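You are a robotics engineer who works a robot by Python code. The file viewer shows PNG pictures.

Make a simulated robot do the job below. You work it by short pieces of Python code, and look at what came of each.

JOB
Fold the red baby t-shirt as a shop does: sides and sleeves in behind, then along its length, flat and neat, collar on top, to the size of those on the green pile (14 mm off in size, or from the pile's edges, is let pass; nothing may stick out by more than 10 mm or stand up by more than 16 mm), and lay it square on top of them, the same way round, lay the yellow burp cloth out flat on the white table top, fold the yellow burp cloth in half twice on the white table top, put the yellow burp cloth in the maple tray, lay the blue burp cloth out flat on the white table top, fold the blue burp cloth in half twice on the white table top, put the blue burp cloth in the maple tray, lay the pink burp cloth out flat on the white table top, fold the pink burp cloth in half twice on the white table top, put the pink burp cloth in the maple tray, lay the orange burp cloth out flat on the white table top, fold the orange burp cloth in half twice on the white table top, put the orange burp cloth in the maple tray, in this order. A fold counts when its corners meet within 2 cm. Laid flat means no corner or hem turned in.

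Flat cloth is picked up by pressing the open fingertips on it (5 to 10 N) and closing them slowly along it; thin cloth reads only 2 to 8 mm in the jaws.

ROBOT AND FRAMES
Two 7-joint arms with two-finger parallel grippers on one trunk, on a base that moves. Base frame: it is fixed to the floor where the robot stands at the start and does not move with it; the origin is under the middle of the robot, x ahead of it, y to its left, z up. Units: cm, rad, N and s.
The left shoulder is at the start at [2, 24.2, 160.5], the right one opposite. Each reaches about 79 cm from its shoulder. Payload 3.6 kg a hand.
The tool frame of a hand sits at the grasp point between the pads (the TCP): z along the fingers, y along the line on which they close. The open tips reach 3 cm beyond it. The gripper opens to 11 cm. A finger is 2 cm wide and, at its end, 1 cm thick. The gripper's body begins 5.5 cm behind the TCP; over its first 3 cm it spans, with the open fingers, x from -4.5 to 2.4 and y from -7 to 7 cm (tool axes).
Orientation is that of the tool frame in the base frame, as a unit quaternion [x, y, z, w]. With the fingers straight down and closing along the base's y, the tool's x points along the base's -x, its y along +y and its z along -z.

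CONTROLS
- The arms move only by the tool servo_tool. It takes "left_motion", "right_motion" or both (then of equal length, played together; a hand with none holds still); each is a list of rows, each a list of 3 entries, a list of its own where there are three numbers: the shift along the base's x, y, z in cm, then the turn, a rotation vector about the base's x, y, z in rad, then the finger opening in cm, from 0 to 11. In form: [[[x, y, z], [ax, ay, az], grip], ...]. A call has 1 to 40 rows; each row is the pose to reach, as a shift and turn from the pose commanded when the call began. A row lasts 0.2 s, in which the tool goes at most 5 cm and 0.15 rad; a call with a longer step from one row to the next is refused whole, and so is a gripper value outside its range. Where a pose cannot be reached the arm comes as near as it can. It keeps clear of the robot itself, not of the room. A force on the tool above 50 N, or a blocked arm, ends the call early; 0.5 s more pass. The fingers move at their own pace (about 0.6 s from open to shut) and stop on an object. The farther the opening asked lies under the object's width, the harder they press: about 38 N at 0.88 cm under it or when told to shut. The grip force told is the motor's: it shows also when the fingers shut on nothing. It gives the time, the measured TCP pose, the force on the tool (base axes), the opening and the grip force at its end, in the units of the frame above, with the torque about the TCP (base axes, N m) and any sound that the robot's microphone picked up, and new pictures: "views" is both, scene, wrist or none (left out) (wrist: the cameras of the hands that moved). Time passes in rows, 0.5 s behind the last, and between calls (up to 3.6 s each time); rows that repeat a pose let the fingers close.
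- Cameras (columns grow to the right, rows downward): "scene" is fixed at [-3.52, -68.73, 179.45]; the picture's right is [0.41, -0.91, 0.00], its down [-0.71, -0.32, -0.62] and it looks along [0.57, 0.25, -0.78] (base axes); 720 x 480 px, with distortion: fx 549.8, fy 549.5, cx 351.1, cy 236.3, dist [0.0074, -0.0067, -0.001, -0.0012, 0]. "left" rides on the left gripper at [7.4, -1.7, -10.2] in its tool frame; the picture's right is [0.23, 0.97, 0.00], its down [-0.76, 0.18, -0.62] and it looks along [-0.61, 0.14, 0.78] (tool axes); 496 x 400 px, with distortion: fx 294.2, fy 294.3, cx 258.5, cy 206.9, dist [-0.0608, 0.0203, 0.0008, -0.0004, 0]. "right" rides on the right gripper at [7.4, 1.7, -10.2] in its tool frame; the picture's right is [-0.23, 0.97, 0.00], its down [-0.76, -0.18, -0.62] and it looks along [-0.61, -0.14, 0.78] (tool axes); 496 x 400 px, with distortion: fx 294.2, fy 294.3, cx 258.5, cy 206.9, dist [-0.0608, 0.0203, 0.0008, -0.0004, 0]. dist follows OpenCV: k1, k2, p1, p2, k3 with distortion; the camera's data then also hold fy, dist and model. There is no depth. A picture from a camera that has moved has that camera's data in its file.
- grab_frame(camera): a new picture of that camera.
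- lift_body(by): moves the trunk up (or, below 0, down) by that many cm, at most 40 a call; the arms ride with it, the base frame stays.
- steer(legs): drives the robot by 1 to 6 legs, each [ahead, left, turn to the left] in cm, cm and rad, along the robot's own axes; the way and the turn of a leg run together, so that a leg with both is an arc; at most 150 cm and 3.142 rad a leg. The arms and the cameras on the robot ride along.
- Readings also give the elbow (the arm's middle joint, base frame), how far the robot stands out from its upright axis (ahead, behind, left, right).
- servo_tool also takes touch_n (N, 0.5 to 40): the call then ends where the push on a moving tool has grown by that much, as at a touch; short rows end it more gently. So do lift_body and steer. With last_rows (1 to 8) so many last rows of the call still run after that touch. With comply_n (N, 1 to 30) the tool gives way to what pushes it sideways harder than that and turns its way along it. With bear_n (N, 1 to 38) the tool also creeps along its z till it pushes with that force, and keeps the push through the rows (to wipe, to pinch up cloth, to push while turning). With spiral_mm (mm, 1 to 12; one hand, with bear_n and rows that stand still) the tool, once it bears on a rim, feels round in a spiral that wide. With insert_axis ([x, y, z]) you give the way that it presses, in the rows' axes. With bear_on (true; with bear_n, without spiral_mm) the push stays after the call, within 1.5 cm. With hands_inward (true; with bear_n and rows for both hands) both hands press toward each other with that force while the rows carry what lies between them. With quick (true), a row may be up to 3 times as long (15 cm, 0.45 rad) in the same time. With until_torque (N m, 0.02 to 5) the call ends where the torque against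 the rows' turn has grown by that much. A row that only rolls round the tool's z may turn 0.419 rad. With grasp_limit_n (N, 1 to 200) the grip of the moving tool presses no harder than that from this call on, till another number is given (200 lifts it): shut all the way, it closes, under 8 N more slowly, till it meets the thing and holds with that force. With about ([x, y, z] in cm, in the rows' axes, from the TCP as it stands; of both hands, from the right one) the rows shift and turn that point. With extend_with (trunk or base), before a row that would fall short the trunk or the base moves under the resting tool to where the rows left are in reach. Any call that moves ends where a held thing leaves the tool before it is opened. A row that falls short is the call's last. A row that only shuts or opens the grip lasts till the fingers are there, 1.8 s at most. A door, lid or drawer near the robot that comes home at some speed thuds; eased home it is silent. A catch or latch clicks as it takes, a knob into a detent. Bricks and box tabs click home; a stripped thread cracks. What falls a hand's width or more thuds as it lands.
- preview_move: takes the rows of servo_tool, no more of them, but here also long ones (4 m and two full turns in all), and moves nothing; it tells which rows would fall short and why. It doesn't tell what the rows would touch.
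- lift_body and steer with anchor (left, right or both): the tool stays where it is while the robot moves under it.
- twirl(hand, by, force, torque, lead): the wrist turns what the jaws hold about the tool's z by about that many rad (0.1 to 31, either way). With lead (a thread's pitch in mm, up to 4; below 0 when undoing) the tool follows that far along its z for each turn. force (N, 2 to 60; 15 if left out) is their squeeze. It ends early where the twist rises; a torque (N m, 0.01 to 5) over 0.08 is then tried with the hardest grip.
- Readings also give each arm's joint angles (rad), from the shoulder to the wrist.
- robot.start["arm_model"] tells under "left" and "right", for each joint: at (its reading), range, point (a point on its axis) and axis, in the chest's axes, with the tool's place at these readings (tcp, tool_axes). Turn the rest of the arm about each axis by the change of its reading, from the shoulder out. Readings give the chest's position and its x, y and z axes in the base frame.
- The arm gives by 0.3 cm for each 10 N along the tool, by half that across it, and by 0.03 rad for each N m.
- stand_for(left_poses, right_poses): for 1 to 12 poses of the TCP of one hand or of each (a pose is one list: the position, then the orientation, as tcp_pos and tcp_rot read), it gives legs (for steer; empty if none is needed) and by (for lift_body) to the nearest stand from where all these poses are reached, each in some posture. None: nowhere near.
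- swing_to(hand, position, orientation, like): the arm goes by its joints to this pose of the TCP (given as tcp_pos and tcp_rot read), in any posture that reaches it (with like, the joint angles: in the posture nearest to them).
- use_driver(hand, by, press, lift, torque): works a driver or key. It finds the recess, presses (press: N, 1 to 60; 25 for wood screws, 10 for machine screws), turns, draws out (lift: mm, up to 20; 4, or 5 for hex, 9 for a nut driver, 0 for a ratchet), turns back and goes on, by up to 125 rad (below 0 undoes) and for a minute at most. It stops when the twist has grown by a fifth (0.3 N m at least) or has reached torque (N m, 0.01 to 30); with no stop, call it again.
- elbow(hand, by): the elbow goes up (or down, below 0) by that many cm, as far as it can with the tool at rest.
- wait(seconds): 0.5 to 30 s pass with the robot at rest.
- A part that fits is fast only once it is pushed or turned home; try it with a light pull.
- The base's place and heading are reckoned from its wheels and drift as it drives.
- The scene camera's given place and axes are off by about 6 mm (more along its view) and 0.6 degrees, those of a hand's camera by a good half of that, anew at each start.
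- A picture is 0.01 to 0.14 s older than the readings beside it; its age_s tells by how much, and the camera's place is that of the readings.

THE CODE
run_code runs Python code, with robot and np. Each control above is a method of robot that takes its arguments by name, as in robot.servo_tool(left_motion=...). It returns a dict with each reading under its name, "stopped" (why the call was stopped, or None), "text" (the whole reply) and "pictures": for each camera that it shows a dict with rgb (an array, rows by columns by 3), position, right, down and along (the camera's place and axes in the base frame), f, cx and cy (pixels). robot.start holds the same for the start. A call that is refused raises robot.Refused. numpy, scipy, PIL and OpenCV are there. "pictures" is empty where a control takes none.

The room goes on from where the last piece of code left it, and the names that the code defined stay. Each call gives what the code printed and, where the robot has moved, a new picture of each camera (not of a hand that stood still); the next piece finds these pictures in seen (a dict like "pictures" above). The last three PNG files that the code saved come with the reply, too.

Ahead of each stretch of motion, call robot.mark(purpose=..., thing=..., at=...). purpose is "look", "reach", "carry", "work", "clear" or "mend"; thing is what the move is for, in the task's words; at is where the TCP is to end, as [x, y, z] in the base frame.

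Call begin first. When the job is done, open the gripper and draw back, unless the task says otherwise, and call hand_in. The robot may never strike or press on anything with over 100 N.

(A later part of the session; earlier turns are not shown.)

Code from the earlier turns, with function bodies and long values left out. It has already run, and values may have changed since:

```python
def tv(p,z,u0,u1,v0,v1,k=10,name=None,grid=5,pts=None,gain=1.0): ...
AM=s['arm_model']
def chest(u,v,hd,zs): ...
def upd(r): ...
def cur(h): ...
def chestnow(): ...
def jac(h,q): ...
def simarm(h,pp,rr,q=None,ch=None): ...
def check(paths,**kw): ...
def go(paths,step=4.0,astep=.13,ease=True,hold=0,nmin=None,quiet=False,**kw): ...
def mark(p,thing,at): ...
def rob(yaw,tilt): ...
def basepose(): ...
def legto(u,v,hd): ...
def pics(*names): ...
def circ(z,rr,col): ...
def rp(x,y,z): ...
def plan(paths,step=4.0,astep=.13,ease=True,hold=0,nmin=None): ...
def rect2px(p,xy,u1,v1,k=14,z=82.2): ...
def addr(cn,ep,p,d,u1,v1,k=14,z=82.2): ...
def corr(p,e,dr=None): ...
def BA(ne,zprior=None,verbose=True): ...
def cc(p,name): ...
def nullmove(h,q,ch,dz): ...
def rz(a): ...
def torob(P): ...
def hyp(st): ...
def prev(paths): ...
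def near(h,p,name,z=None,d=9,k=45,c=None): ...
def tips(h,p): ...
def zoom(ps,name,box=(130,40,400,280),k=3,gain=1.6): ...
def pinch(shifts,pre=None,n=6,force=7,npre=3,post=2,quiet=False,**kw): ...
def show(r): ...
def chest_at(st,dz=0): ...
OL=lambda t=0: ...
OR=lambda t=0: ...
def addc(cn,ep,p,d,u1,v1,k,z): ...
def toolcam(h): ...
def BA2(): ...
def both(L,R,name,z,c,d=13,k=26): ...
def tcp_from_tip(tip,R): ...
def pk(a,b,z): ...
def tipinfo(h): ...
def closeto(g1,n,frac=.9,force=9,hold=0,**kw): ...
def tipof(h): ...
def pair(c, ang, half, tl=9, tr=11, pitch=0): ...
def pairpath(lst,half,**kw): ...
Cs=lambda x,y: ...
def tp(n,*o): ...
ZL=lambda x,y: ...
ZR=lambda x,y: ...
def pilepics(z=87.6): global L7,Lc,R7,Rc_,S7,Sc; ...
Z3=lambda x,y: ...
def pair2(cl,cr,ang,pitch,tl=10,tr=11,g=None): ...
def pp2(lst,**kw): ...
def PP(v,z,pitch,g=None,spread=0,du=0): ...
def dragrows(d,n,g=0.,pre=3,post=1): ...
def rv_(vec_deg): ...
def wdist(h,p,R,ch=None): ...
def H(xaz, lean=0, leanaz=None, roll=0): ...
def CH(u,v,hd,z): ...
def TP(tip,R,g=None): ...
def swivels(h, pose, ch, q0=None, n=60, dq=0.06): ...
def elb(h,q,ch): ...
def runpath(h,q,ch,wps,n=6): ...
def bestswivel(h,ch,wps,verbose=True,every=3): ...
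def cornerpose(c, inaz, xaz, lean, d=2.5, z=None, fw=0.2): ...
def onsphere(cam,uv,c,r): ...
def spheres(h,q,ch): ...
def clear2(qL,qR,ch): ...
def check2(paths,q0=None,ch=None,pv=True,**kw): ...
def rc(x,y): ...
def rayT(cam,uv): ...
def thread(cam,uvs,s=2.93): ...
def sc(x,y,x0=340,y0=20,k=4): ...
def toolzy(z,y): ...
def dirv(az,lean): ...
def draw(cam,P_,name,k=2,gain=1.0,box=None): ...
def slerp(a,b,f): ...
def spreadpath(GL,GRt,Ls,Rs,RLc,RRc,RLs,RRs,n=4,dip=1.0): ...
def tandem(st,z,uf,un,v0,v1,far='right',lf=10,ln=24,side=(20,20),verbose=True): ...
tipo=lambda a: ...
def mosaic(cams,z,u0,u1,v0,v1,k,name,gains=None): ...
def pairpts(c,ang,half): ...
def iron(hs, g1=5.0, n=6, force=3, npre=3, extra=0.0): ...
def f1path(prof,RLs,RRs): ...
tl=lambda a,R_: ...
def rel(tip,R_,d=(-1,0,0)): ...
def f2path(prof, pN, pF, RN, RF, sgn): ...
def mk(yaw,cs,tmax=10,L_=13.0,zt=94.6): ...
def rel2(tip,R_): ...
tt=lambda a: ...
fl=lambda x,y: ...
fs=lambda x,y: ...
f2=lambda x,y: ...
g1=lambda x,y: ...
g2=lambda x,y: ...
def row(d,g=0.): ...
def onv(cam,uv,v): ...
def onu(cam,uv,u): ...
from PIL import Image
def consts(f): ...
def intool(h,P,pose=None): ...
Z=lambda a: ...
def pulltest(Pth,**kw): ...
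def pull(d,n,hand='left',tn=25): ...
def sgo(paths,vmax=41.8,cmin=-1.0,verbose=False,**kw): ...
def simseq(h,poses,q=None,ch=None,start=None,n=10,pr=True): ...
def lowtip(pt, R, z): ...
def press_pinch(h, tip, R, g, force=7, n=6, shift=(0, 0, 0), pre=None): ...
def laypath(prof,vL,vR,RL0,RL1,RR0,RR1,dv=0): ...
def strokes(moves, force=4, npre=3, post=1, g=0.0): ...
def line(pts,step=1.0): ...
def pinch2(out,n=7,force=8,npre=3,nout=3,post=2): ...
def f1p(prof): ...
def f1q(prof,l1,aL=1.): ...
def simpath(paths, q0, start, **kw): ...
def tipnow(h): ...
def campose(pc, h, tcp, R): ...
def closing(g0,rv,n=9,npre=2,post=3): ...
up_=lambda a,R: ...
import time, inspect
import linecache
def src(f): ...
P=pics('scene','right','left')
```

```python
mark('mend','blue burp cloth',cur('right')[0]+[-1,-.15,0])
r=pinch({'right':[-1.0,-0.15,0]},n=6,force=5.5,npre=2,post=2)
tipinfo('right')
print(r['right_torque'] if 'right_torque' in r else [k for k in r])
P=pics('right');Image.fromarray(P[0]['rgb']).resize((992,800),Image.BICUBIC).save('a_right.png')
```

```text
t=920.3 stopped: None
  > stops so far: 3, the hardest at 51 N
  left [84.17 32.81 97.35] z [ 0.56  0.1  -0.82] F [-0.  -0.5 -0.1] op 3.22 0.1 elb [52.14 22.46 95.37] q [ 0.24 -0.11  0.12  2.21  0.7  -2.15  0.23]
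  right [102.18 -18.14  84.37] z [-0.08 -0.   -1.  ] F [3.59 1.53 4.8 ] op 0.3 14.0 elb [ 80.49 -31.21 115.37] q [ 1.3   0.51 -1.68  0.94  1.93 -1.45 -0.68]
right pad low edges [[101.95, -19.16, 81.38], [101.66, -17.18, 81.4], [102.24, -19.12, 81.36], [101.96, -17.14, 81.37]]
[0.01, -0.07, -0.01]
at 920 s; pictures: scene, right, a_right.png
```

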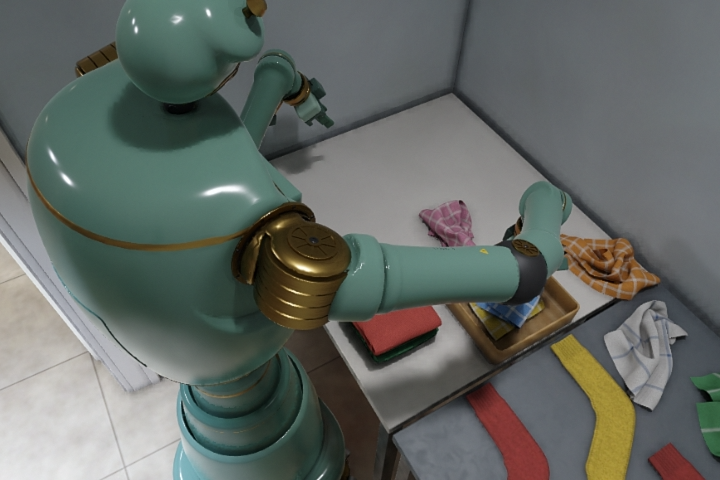

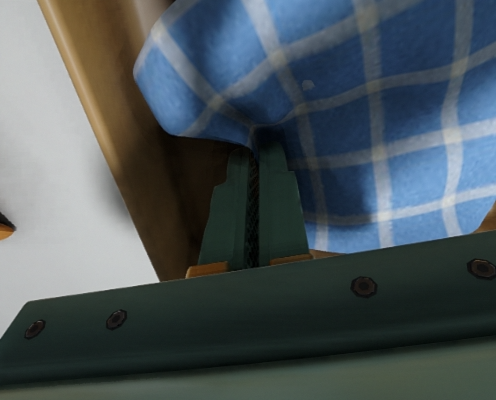

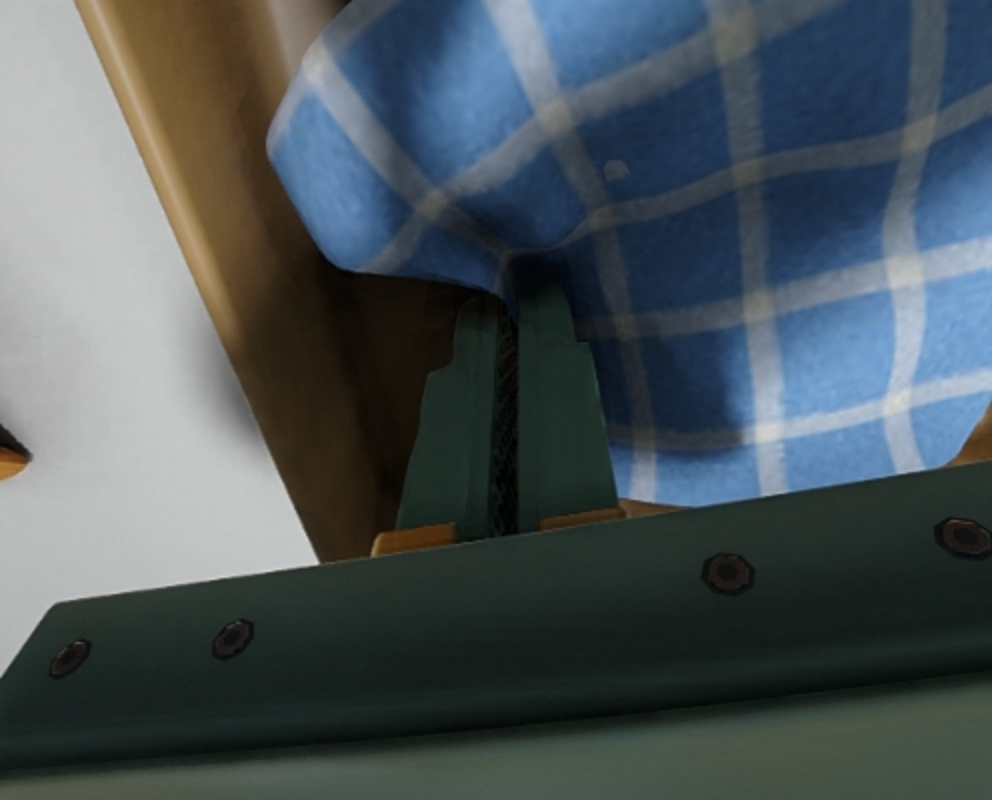

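```python
mark('mend','blue burp cloth',cur('right')[0]+[-.8,0,3.5])
r=upd(robot.servo_tool(right_motion=[row([0,0,.1]),row([0,0,.18])]+[row([0,0,.18])]*3,views='none'));show(r)
if r['right_grip_force']>30:
    r=upd(robot.servo_tool(right_motion=[row([0,0,.3]),row([-.1,0,.9]),row([-.3,0,1.7]),row([-.6,0,2.6]),row([-.8,0,3.3])],views='none'));show(r)
P=pics('scene','right');Image.fromarray(P[1]['rgb']).resize((992,800),Image.BICUBIC).save('a_right.png')
zoom([P[0]],'a_scene.png',box=(400,180,620,380),k=5,gain=1.4)
```

```text
t=921.4 stopped: None
  > stops so far: 3, the hardest at 51 N
  left [84.17 32.8  97.36] z [ 0.56  0.1  -0.82] F [ 0.91  0.79 -0.7 ] op 3.22 0.1 elb [52.14 22.46 95.37] q [ 0.24 -0.11  0.12  2.21  0.7  -2.15  0.23]
  right [102.15 -18.09  84.56] z [-0.08 -0.01 -1.  ] F [1.35 1.37 3.1 ] op 0.31 13.9 elb [ 80.83 -31.29 115.48] q [ 1.3   0.5  -1.68  0.94  1.94 -1.46 -0.67]
at 921 s; pictures: scene, a_right.png, a_scene.png
```

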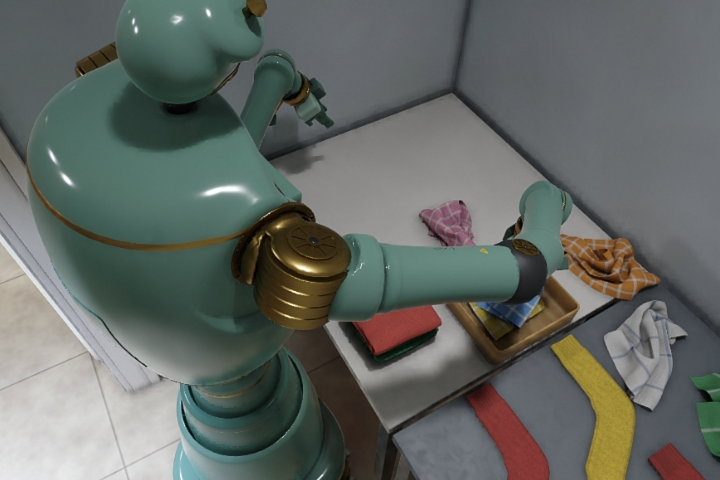

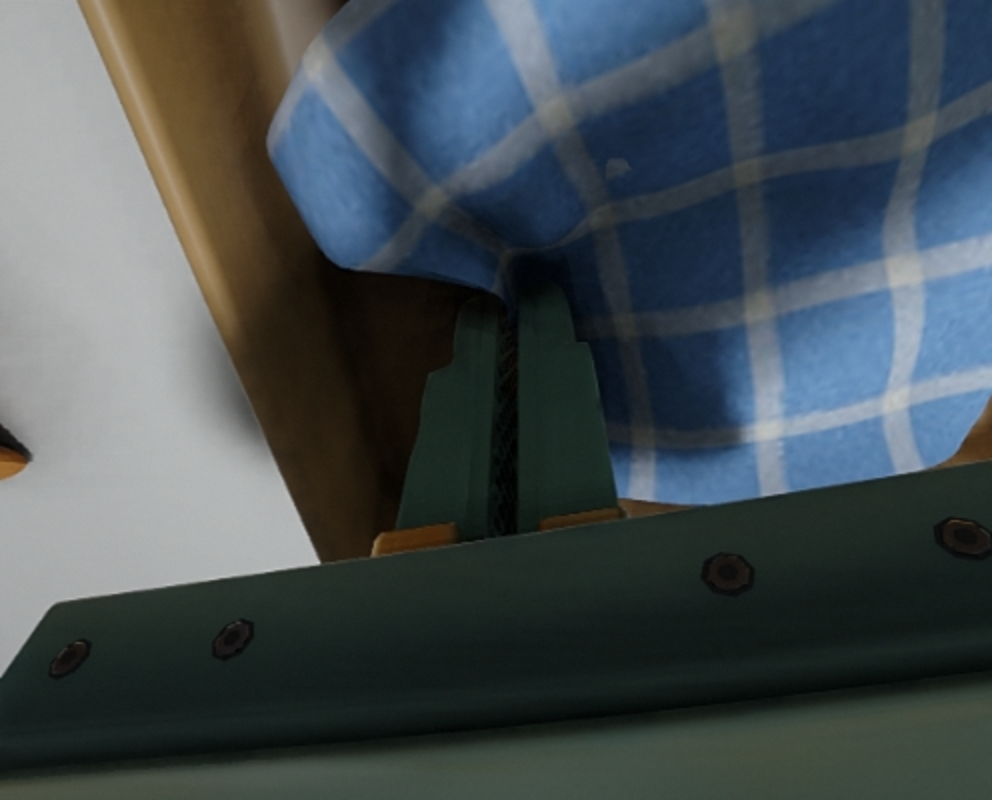

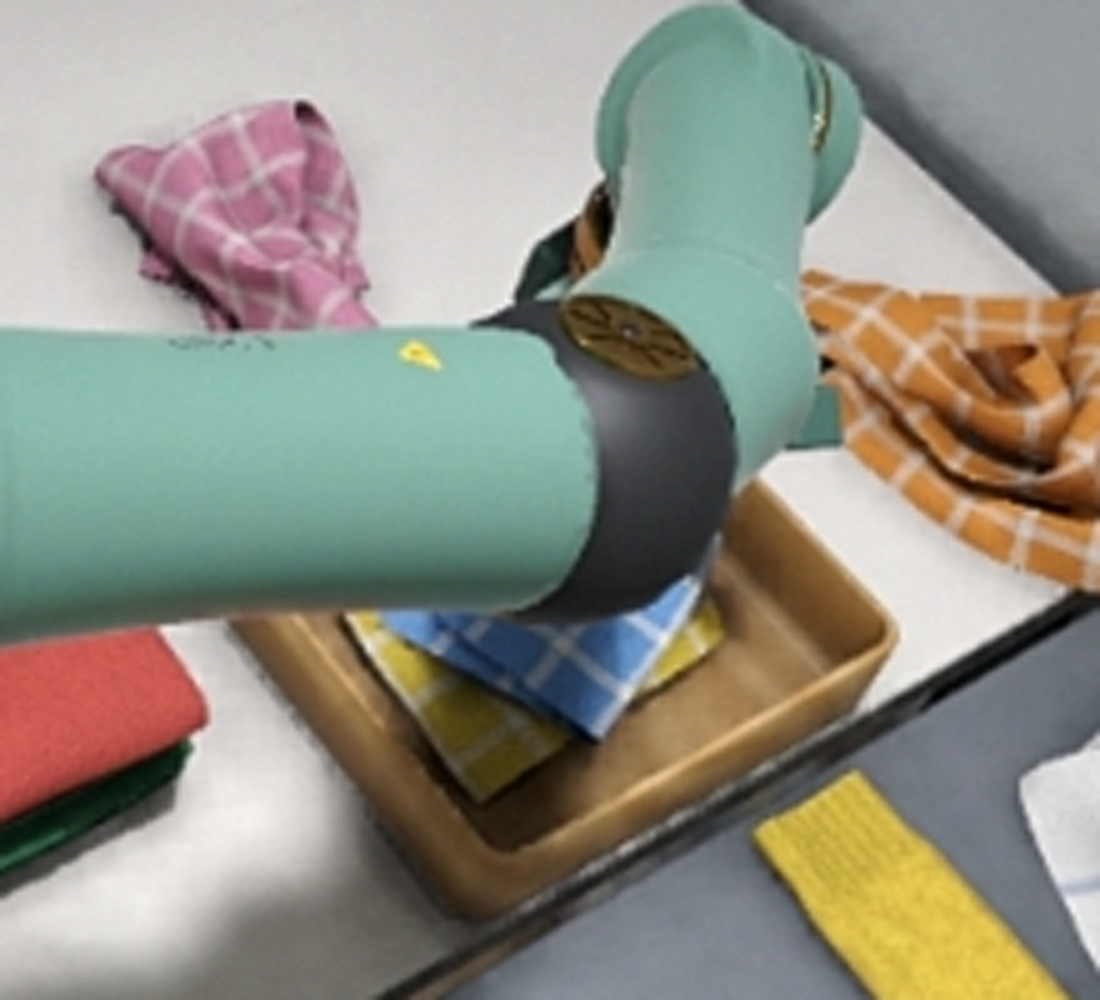

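```python
r=upd(robot.servo_tool(right_motion=[row([0,0,.1]),row([0,0,.22])]+[row([0,0,.22])]*3,views='none'));show(r)
if r['right_grip_force']>30:
    r=upd(robot.servo_tool(right_motion=[row([0,0,.3]),row([-.1,0,.9]),row([-.3,0,1.7]),row([-.6,0,2.6]),row([-.8,0,3.3])],views='none'));show(r)
P=pics('scene','right');Image.fromarray(P[1]['rgb']).resize((992,800),Image.BICUBIC).save('a_right.png')
zoom([P[0]],'a_scene.png',box=(400,180,620,380),k=4,gain=1.4)
```

```text
t=922.5 stopped: None
  > stops so far: 3, the hardest at 51 N
  left [84.18 32.79 97.36] z [ 0.56  0.1  -0.82] F [-0.24  0.32  0.7 ] op 3.22 0.0 elb [52.14 22.46 95.37] q [ 0.24 -0.11  0.12  2.21  0.7  -2.15  0.23]
  right [102.07 -18.21  84.55] z [-0.08 -0.01 -1.  ] F [0.18 0.26 1.5 ] op 0.31 14.0 elb [ 80.97 -31.42 115.26] q [ 1.31  0.51 -1.68  0.95  1.94 -1.46 -0.67]
at 923 s; pictures: scene, a_right.png, a_scene.png
```

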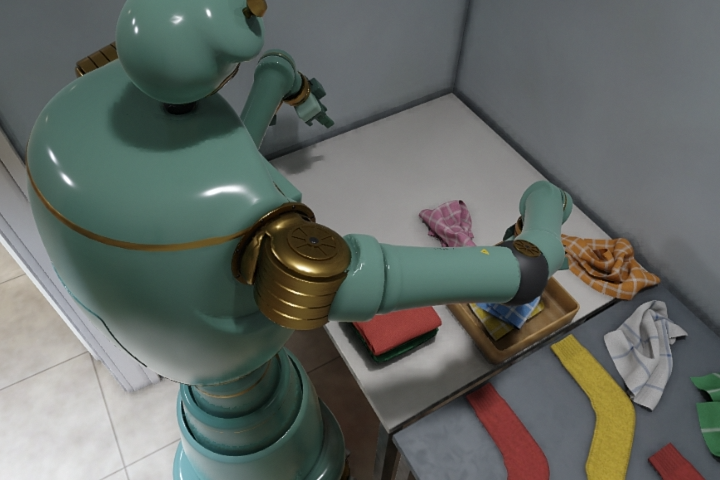

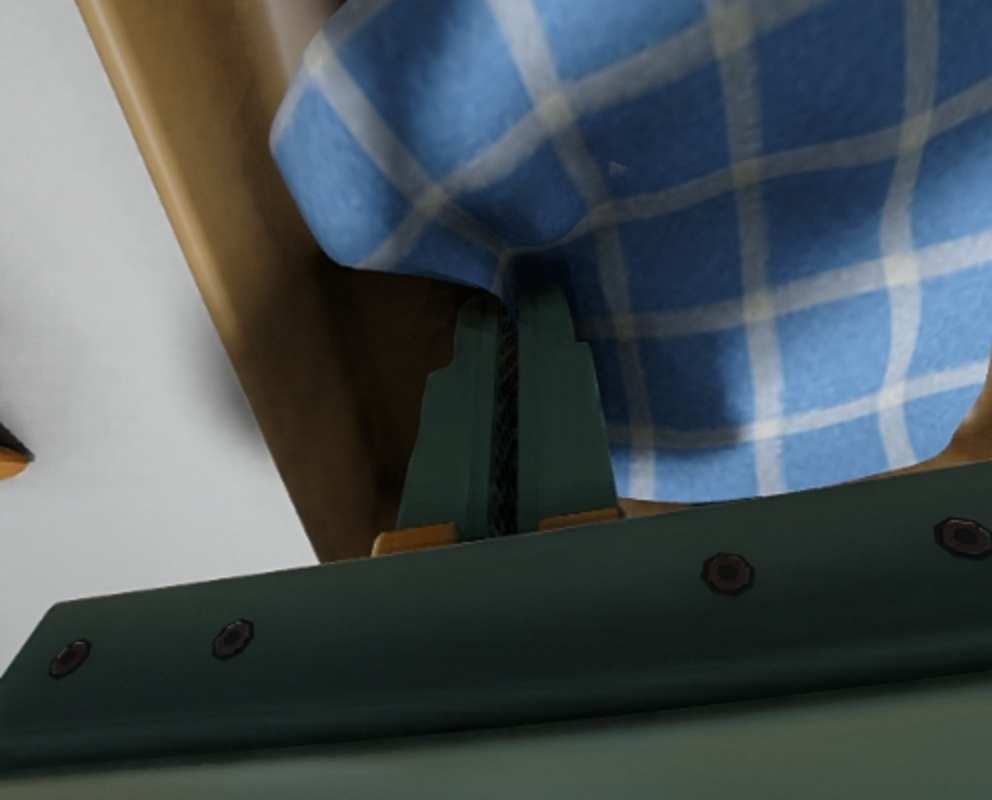

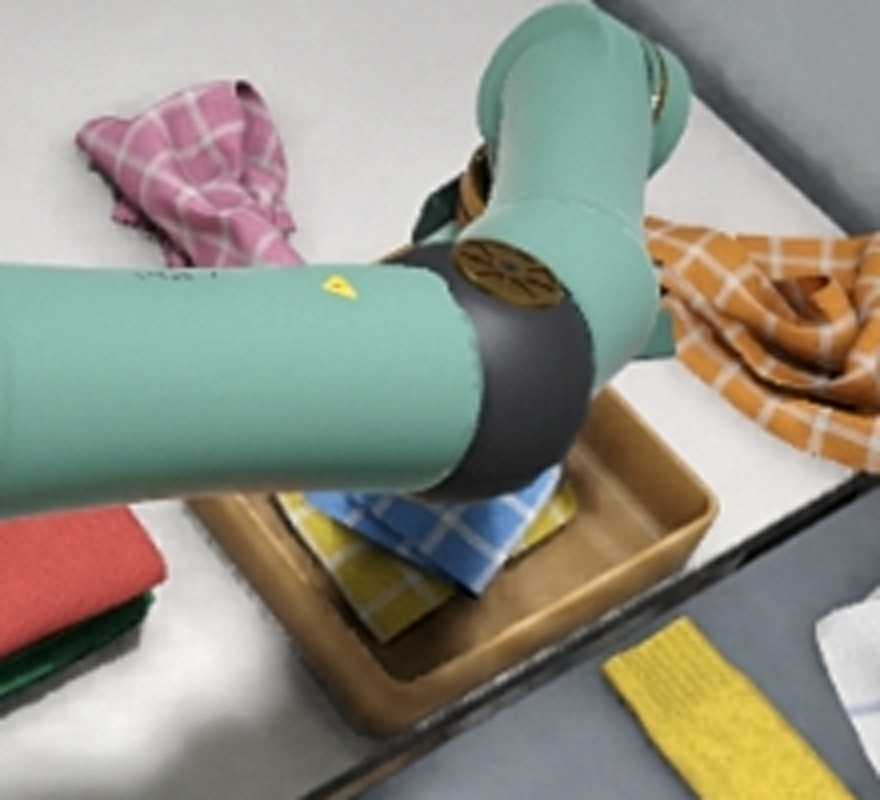

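```python
r=upd(robot.servo_tool(right_motion=[row([0,0,.15]),row([0,0,.35]),row([0,0,.6]),row([-.1,0,1.]),row([-.2,0,1.5])],views='none'));show(r)
P=pics('scene','right');Image.fromarray(P[1]['rgb']).resize((992,800),Image.BICUBIC).save('a_right.png')
zoom([P[0]],'a_scene.png',box=(400,180,620,380),k=4,gain=1.4)
```

```text
t=924.0 stopped: None
  > stops so far: 3, the hardest at 51 N
  left [84.19 32.78 97.35] z [ 0.56  0.1  -0.82] F [-0.08  0.44 -0.1 ] op 3.22 0.1 elb [52.14 22.46 95.37] q [ 0.24 -0.11  0.12  2.21  0.7  -2.15  0.23]
  right [101.91 -18.2   86.09] z [-0.08 -0.01 -1.  ] F [-0.74 -0.17  0.8 ] op 0.3 13.4 elb [ 80.81 -32.44 116.04] q [ 1.33  0.55 -1.68  1.02  1.95 -1.49 -0.62]
at 924 s; pictures: scene, right, a_right.png, a_scene.png
```

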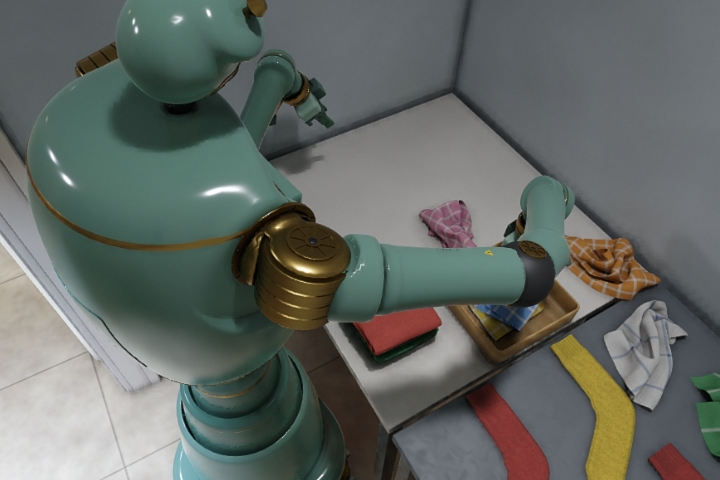

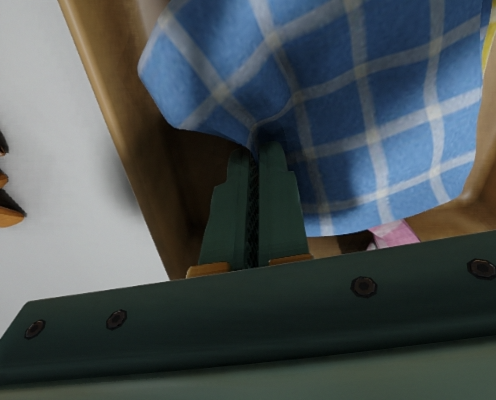

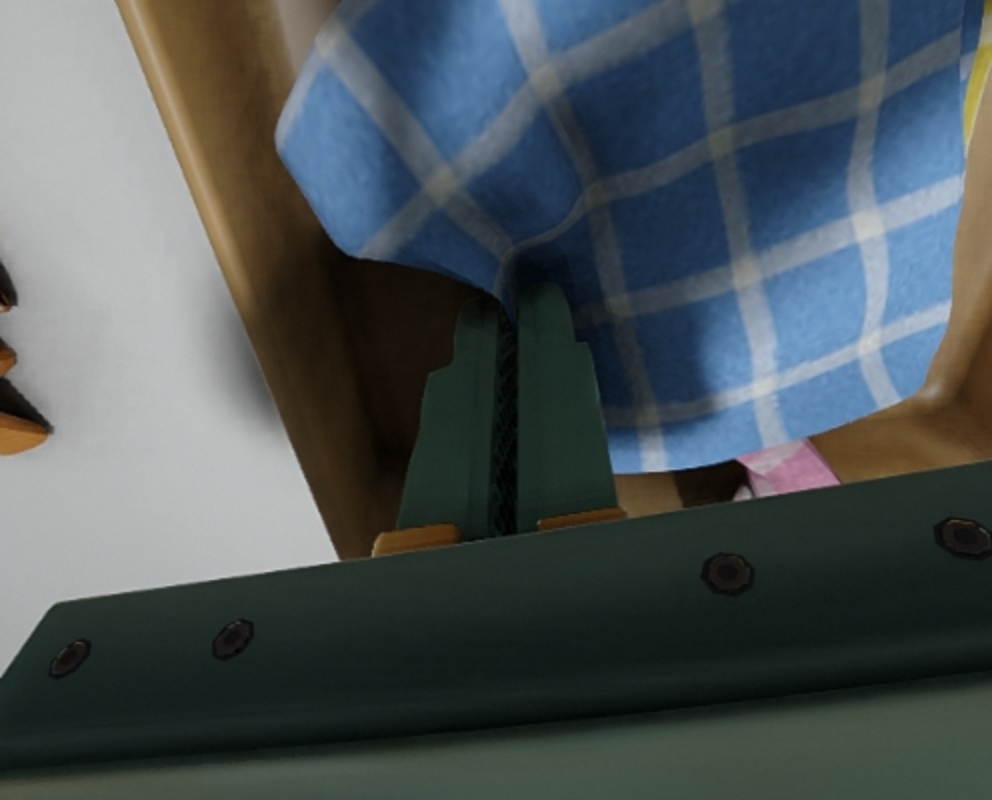

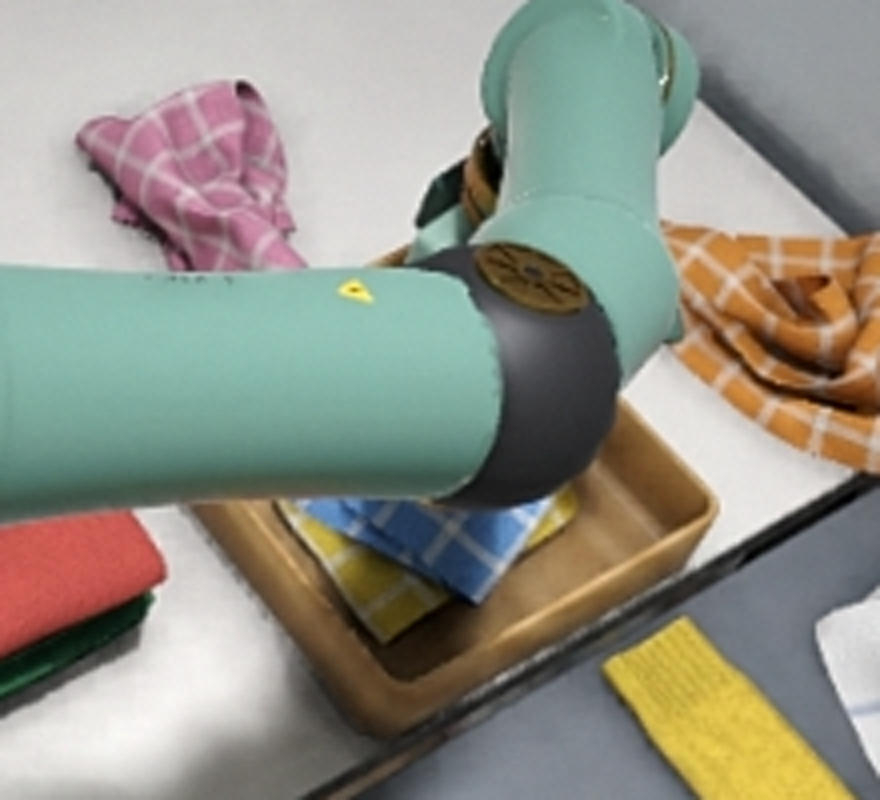

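```python
r=upd(robot.servo_tool(right_motion=[row([0,0,.1]),row([0,0,.25]),row([-.1,0,.45]),row([-.15,0,.7]),row([-.2,0,1.0])],grasp_limit_n=38,views='none'));show(r)
P=pics('scene','right');Image.fromarray(P[1]['rgb']).resize((992,800),Image.BICUBIC).save('a_right.png')
print(basepose(),chestnow()[0])
```

```text
t=925.2 stopped: None
  > stops so far: 3, the hardest at 51 N
  left [84.19 32.79 97.35] z [ 0.56  0.1  -0.82] F [-0.3 -0.1 -0.3] op 3.22 0.0 elb [52.14 22.46 95.37] q [ 0.24 -0.11  0.12  2.21  0.7  -2.15  0.23]
  right [101.75 -18.21  87.04] z [-0.08 -0.01 -1.  ] F [-0.6  0.3  0.1] op 0.3 13.2 elb [ 80.56 -32.82 116.85] q [ 1.35  0.56 -1.68  1.06  1.96 -1.51 -0.59]
(array([43.52, -0.18]), np.float64(9.463687849338232)) [ 46.44   0.31 125.75]
at 925 s; pictures: scene, right, a_right.png
```

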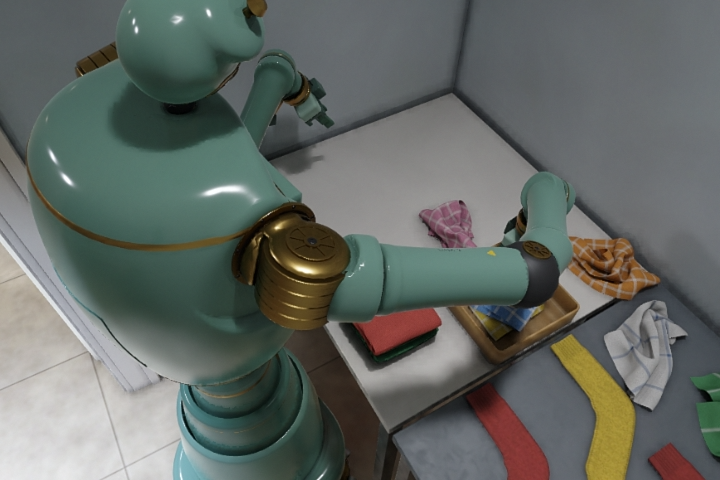

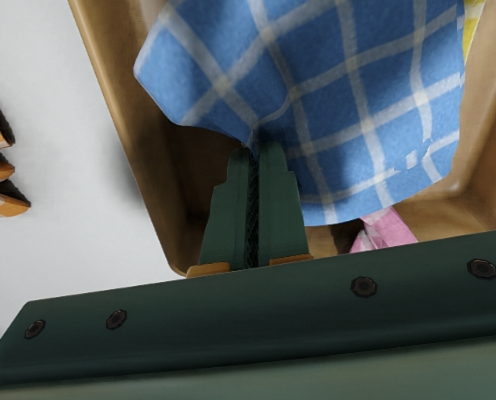

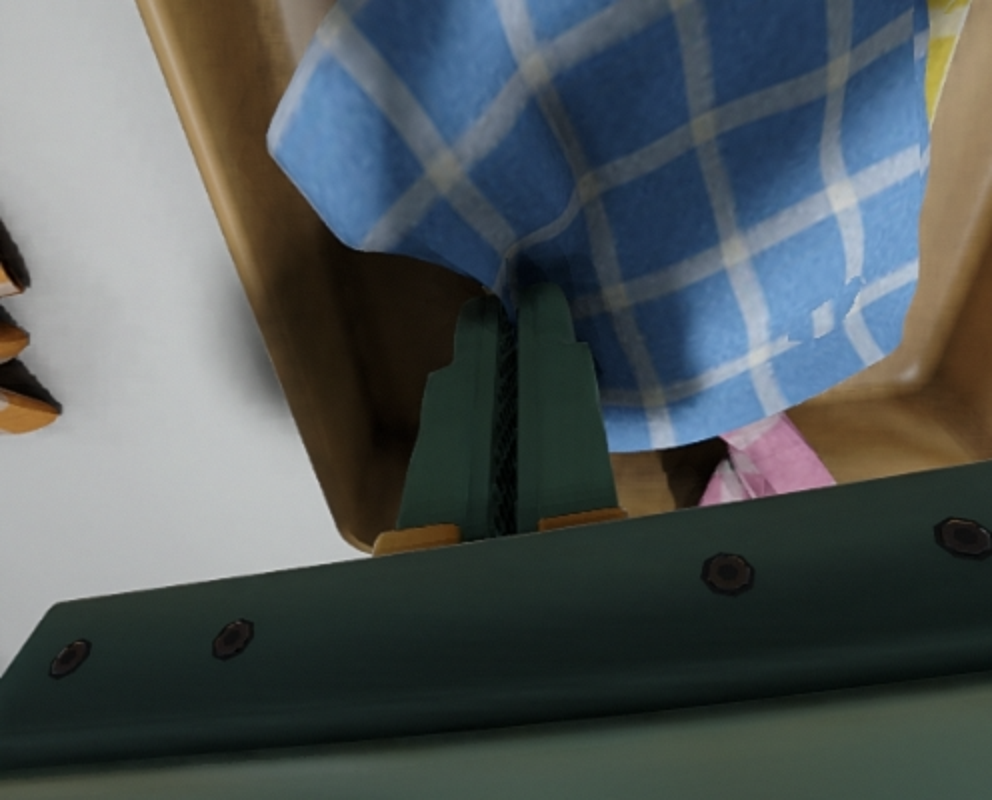

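```python
ks=sorted([k for k in linecache.cache if k.startswith('code')],key=lambda s:int(s[4:]))
print(len(ks),ks[:3],ks[-3:])
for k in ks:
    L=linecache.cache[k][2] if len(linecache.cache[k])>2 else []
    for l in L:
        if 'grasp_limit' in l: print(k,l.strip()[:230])
print(r['text'])
```

```text
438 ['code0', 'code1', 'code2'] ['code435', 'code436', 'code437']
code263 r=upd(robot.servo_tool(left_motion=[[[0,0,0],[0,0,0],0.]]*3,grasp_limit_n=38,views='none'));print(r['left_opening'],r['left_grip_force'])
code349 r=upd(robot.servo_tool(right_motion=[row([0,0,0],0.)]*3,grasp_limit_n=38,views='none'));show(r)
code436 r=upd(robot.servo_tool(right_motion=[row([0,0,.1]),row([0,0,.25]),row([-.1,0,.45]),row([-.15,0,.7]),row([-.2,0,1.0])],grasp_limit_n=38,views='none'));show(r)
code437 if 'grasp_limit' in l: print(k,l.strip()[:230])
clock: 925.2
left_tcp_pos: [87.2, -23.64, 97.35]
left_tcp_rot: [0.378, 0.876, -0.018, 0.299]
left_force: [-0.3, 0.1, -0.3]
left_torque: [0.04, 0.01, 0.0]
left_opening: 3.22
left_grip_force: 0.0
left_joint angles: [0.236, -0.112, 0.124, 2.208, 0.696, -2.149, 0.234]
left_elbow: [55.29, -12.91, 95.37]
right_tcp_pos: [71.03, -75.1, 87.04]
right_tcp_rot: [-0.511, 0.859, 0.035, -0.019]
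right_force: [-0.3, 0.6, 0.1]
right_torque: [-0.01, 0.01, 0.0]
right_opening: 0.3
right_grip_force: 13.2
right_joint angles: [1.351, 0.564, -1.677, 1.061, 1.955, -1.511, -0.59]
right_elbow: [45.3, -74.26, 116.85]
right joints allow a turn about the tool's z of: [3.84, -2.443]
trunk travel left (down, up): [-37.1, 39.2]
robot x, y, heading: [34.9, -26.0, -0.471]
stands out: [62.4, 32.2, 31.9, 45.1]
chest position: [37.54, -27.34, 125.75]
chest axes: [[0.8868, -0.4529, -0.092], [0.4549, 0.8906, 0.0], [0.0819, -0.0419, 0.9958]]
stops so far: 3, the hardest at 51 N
at 925 s; pictures: none, as the robot has not moved
```

```python
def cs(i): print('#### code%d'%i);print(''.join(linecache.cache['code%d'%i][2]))
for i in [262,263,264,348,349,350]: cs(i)
```

```text
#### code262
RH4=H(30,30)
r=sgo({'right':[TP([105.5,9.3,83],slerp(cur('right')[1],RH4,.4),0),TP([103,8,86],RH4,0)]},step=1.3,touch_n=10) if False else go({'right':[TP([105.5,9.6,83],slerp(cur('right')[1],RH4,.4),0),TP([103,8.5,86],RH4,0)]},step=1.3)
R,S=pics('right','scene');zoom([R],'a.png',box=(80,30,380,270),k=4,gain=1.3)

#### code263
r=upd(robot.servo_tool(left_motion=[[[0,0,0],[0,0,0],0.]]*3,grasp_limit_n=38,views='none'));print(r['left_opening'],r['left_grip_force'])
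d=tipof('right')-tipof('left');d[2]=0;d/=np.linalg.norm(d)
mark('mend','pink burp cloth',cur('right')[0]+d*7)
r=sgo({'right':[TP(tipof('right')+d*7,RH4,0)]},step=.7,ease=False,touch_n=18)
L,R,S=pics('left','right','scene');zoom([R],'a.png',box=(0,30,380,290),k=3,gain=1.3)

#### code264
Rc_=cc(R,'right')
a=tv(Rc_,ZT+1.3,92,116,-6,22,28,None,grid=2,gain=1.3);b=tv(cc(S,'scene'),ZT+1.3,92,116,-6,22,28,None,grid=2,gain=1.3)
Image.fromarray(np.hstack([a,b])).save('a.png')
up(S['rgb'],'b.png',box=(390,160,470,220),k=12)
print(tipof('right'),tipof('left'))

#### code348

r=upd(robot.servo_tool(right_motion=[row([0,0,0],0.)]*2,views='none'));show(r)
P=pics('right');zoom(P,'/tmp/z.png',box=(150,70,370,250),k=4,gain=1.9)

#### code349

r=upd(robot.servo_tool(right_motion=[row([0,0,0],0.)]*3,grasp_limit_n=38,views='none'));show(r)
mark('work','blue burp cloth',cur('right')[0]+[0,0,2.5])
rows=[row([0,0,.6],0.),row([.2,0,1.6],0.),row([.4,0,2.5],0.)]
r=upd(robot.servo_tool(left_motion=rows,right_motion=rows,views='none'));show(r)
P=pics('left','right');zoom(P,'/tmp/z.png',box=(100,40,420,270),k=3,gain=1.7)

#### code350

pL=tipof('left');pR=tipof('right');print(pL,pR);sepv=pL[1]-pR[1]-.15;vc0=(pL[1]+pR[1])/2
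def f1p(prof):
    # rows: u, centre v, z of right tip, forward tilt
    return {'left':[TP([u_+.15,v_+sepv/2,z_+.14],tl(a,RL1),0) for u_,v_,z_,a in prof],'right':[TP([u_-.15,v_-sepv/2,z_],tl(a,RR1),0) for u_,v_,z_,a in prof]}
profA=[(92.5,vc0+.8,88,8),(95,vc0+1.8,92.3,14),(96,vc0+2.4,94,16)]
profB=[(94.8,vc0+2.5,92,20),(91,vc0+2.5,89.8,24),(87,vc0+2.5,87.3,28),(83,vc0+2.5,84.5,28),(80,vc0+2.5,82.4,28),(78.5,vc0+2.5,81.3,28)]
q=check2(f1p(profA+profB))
at 925 s; pictures: none, as the robot has not moved
```

```python
r=upd(robot.servo_tool(right_motion=[row([0,0,0],0.)]*2,grasp_limit_n=200,views='none'));show(r)
```

```text
t=925.7 stopped: None
  > stops so far: 3, the hardest at 51 N
  left [84.18 32.78 97.35] z [ 0.56  0.1  -0.82] F [-0.18  0.24 -0.7 ] op 3.22 0.0 elb [52.14 22.46 95.37] q [ 0.24 -0.11  0.12  2.21  0.7  -2.15  0.23]
  right [101.75 -18.2   87.01] z [-0.08 -0.01 -1.  ] F [ 0.04  0.28 -0.4 ] op 0.3 12.9 elb [ 80.64 -32.91 116.83] q [ 1.35  0.56 -1.68  1.06  1.96 -1.51 -0.59]
at 926 s; pictures: scene
```

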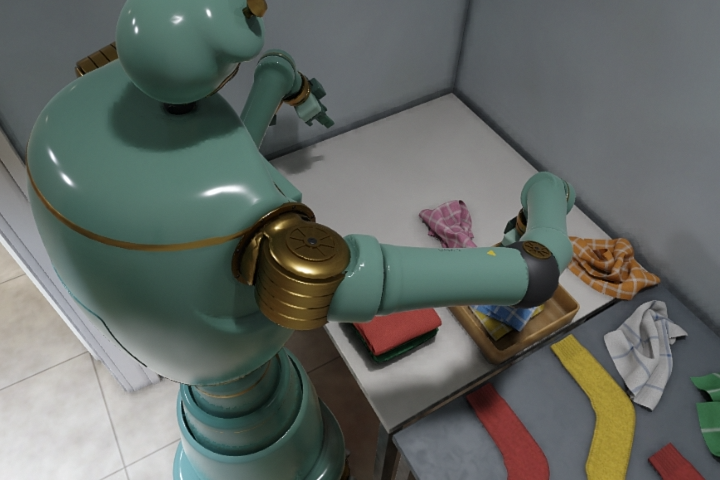

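```python
R0=cur('right')[1];t0=tipnow('right');print(t0)
o,Rc=chestnow();print('shoulder',o+Rc@np.array(AM['right']['point'][1]))
P0=pics('right')[0]
RH=rv_([0,0,4])*H(-90,0)
path={'right':[TP([99.6,-17.8,87.5],slerp(R0,RH,.4),0),TP([96.8,-17,91.8],slerp(R0,RH,.8),0),TP([95.3,-16,95.5],RH,0)]}
mark('mend','blue burp cloth',path['right'][-1][0])
r=sgo(path,step=1.6)
P=pics('scene','right','left')
zoom([P0,P[1]],'a_right.png',box=(120,20,420,280),k=3,gain=1.6)
zoom([P[0]],'a_scene.png',box=(400,150,620,380),k=4,gain=1.4)
```

```text
[101.51 -18.22  84.02]
shoulder [ 52.3  -23.19 125.6 ]
t=928.4 stopped: None
  > stops so far: 3, the hardest at 51 N
  left [84.17 32.78 97.34] z [ 0.56  0.1  -0.82] F [-1.15 -0.97  0.4 ] op 3.22 0.0 elb [52.33 22.42 95.4 ] q [ 0.24 -0.11  0.12  2.21  0.7  -2.15  0.24]
  right [ 95.17 -15.84  98.5 ] z [-0.01 -0.01 -1.  ] F [ 0.08 -0.44  0.1 ] op 0.3 13.4 elb [ 79.06 -38.8  123.39] q [ 1.61  0.79 -1.75  1.69  2.   -1.64 -0.08]
at 929 s; pictures: scene, right, a_right.png, a_scene.png
```

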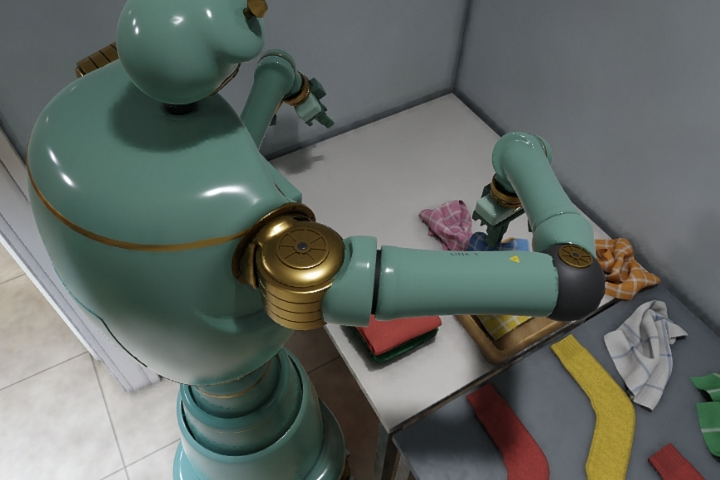

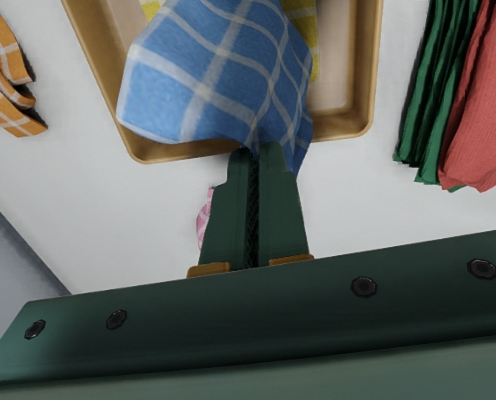

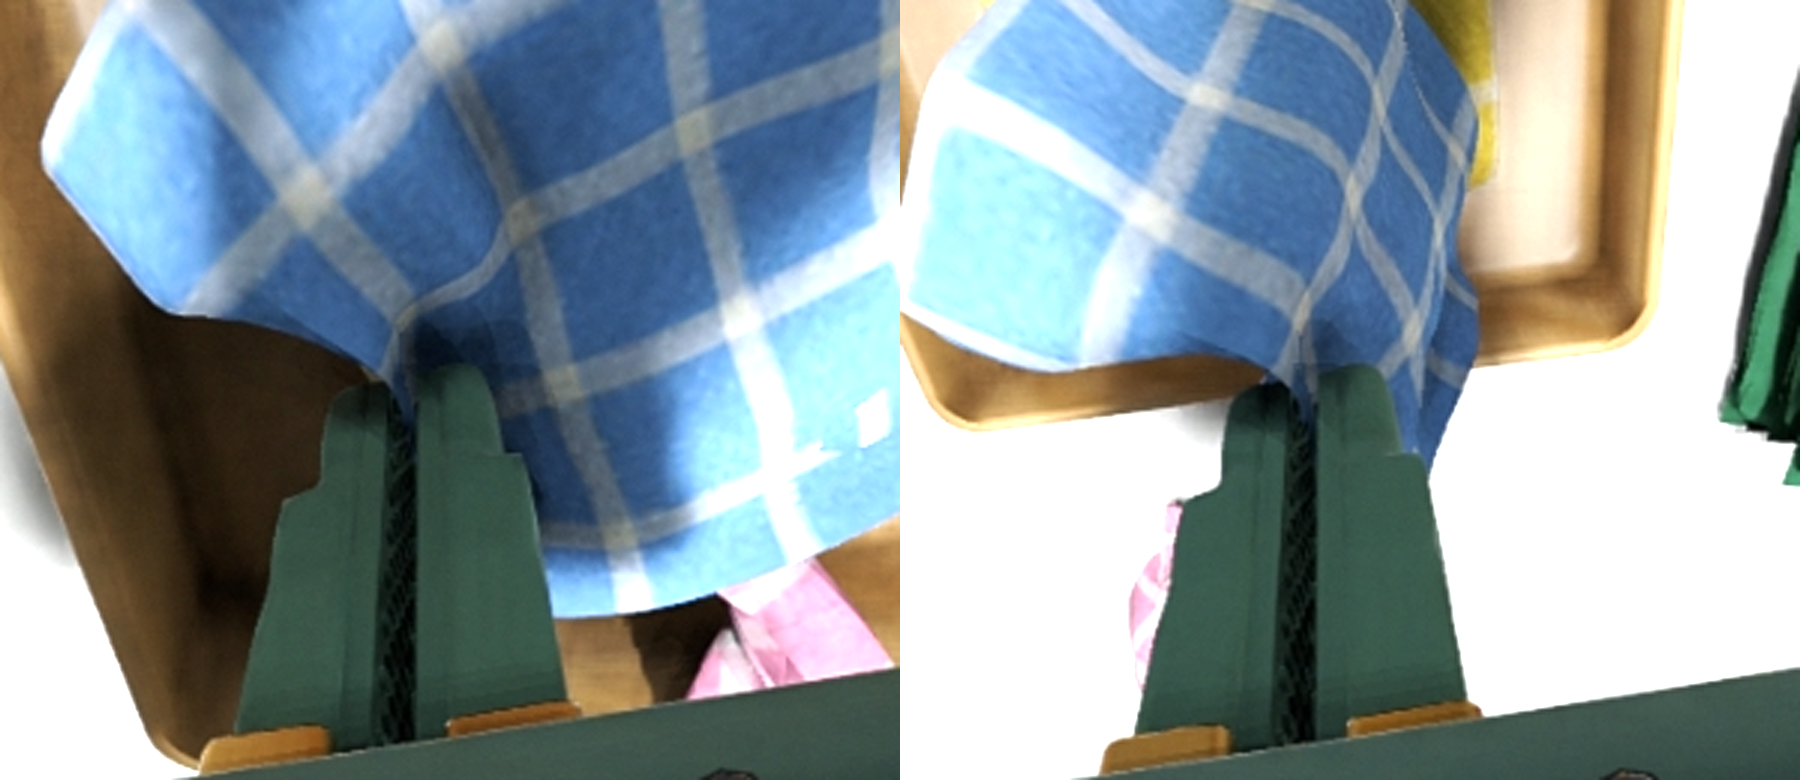

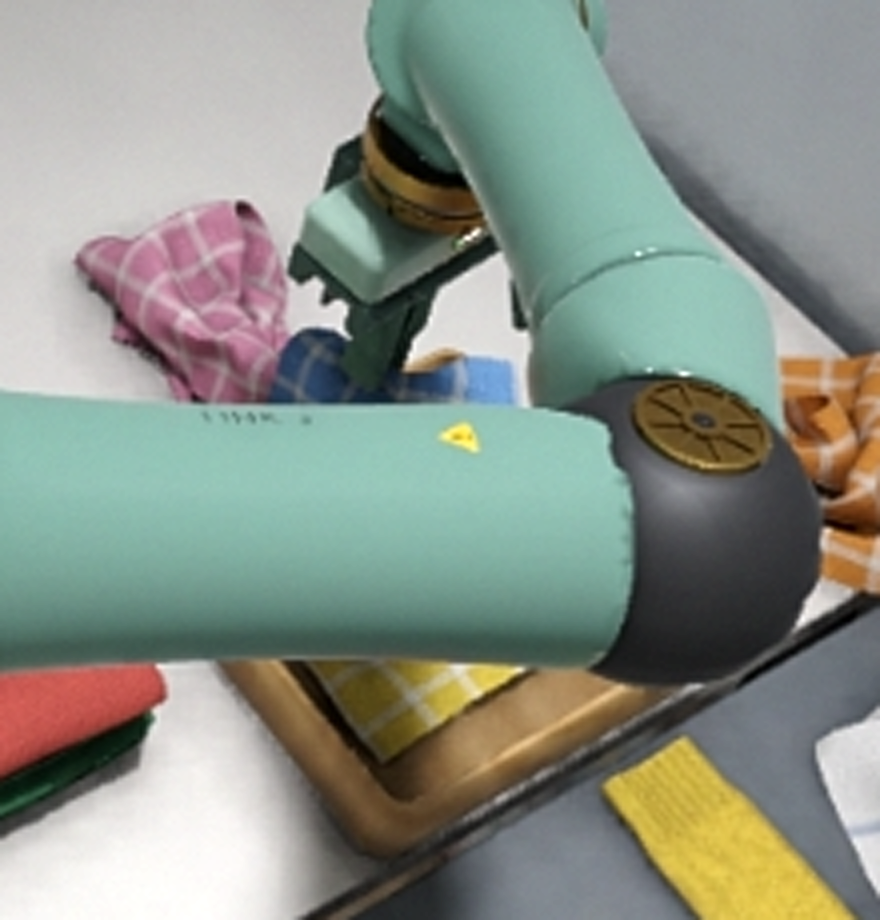

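```python
RHa=tl(20,H(-90,0));RHb=tl(30,H(-90,0))
print('now heading 9.5')
qs=simseq('right',[TP([96,-10,104],tl(8,H(-90,0)),0),TP([96,-4,114],RHa,0),TP([93,-2,124],RHb,0)])
print(np.array(AM['right']['range']).round(2).tolist())
ch=CH(43.5,-.2,30,125.7)
Rz20=rv_([0,0,20.5])
print('heading 30')
def RLAY(t,az=0,yaw=0): return rv_([0,0,az])*rv_([0,-t,0])*rv_([0,0,yaw-az])*H(-90,0)
q2=simseq('right',[TP([90.5,15.5,124],Rz20*RHb,0),TP([80,16,122],RLAY(20,20,5),0),TP([84,16.5,112],RLAY(15,20),0),TP([92,16.5,100],RLAY(15,20),0),TP([102,16.5,88],RLAY(22,20),0),TP([107,16.5,83.5],RLAY(30,25),0),TP([109.5,16.5,81.3],RLAY(32,25),0)],q=qs[-1],ch=ch)
print('left anchored at heading 30')
ql=simseq('left',[(cur('left')[0],cur('left')[1])],ch=ch)
print(clear2(ql[-1],q2[0],ch),[round(clear2(ql[-1],q,ch)[0],1) for q in q2])
```

```text
now heading 9.5
   r [ 95.6 -10.  107. ] q [ 1.79  0.67 -1.73  1.75  2.04 -1.71  0.2 ] elb [ 81. -36. 128.] maxv -5.2 marg 0.76 q4min 1.70 err 0.0
   r [ 95.   -4.  116.8] q [ 2.    0.53 -1.71  1.79  2.08 -1.79  0.41] elb [ 81. -32. 135.] maxv 0.8 marg 0.72 q4min 1.77 err 0.0
   r [ 91.5  -2.  126.6] q [ 2.25  0.47 -1.68  1.86  2.19 -1.89  0.56] elb [ 78. -31. 141.] maxv 2.8 marg 0.65 q4min 1.80 err 0.0
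[[-1.15, 2.97], [-0.4, 2.57], [-2.57, 2.57], [0.03, 2.51], [-2.86, 2.86], [-2.86, 2.86], [-3.0, 3.0]]
heading 30
   r [ 89.1  15.  126.6] q [ 2.24  0.47 -1.68  1.86  2.19 -1.89  0.57] elb [ 87. -16. 141.] maxv 19.9 marg 0.65 q4min 1.86 err 0.0
   r [ 79.   15.6 124.8] q [ 2.36  0.33 -1.72  1.95  2.43 -1.78  0.98] elb [ 84. -13. 145.] maxv 19.9 marg 0.43 q4min 1.87 err 0.0
   r [ 83.3  16.2 114.9] q [ 2.12  0.37 -1.82  1.93  2.18 -1.66  0.97] elb [ 88. -12. 138.] maxv 20.4 marg 0.45 q4min 1.93 err 0.0
   r [ 91.3  16.2 102.9] q [ 1.8   0.43 -1.89  1.75  1.83 -1.52  0.76] elb [ 90. -13. 129.] maxv 20.4 marg 0.59 q4min 1.75 err 0.0
   r [100.9  16.1  90.8] q [ 1.51  0.4  -1.91  1.36  1.44 -1.22  0.48] elb [ 90. -12. 120.] maxv 20.4 marg 0.65 q4min 1.36 err 0.0
   r [105.6  15.9  86.1] q [ 1.39  0.38 -1.92  1.16  1.18 -0.96  0.4 ] elb [ 89. -12. 117.] maxv 20.0 marg 0.65 q4min 1.16 err 0.0
   r [108.1  15.8  83.8] q [ 1.33  0.33 -1.92  0.98  1.15 -0.84  0.3 ] elb [ 88. -11. 115.] maxv 19.3 marg 0.65 q4min 0.98 err 0.0
left anchored at heading 30
   l [84.2 32.8 97.3] q [ 0.42 -0.2  -0.23  1.86  0.59 -1.98  0.18] elb [50. 23. 98.] maxv 49.2 marg 0.20 q4min 1.86 err 0.0
(np.float64(18.000589661274777), 11, 19) [np.float64(18.0), np.float64(12.3), np.float64(8.4), np.float64(5.8), np.float64(11.7), np.float64(14.4), np.float64(16.3)]
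at 929 s; pictures: none, as the robot has not moved
```

```python
path={'right':[TP([96,-11.5,102],tl(4,H(-90,0)),0),TP([97,-4,111],tl(10,H(-90,0)),0),TP([95,-1,119],tl(16,H(-90,0)),0),TP([91,0,124.5],tl(20,H(-90,0)),0)]}
mark('mend','blue burp cloth',path['right'][-1][0])
r=sgo(path,step=1.9)
P=pics('scene','right','left')
zoom([P[1],P[2]],'a_right.png',box=(0,0,496,400),k=2,gain=1.3)
zoom([P[0]],'a_scene.png',box=(360,60,620,380),k=3,gain=1.4)
```

```text
t=933.5 stopped: None
  > stops so far: 3, the hardest at 51 N
  left [84.17 32.79 97.35] z [ 0.56  0.1  -0.82] F [ 0.4 -0.2 -0.6] op 3.22 0.1 elb [52.03 22.42 95.03] q [ 0.24 -0.11  0.12  2.21  0.7  -2.15  0.24]
  right [ 90.09  -0.23 127.42] z [ 0.34  0.   -0.94] F [-0.36 -0.02 -0.3 ] op 0.3 13.1 elb [ 78.3  -28.45 142.01] q [ 2.27  0.4  -1.68  1.72  2.42 -1.93  0.51]
at 935 s; pictures: scene, right, a_right.png, a_scene.png
```

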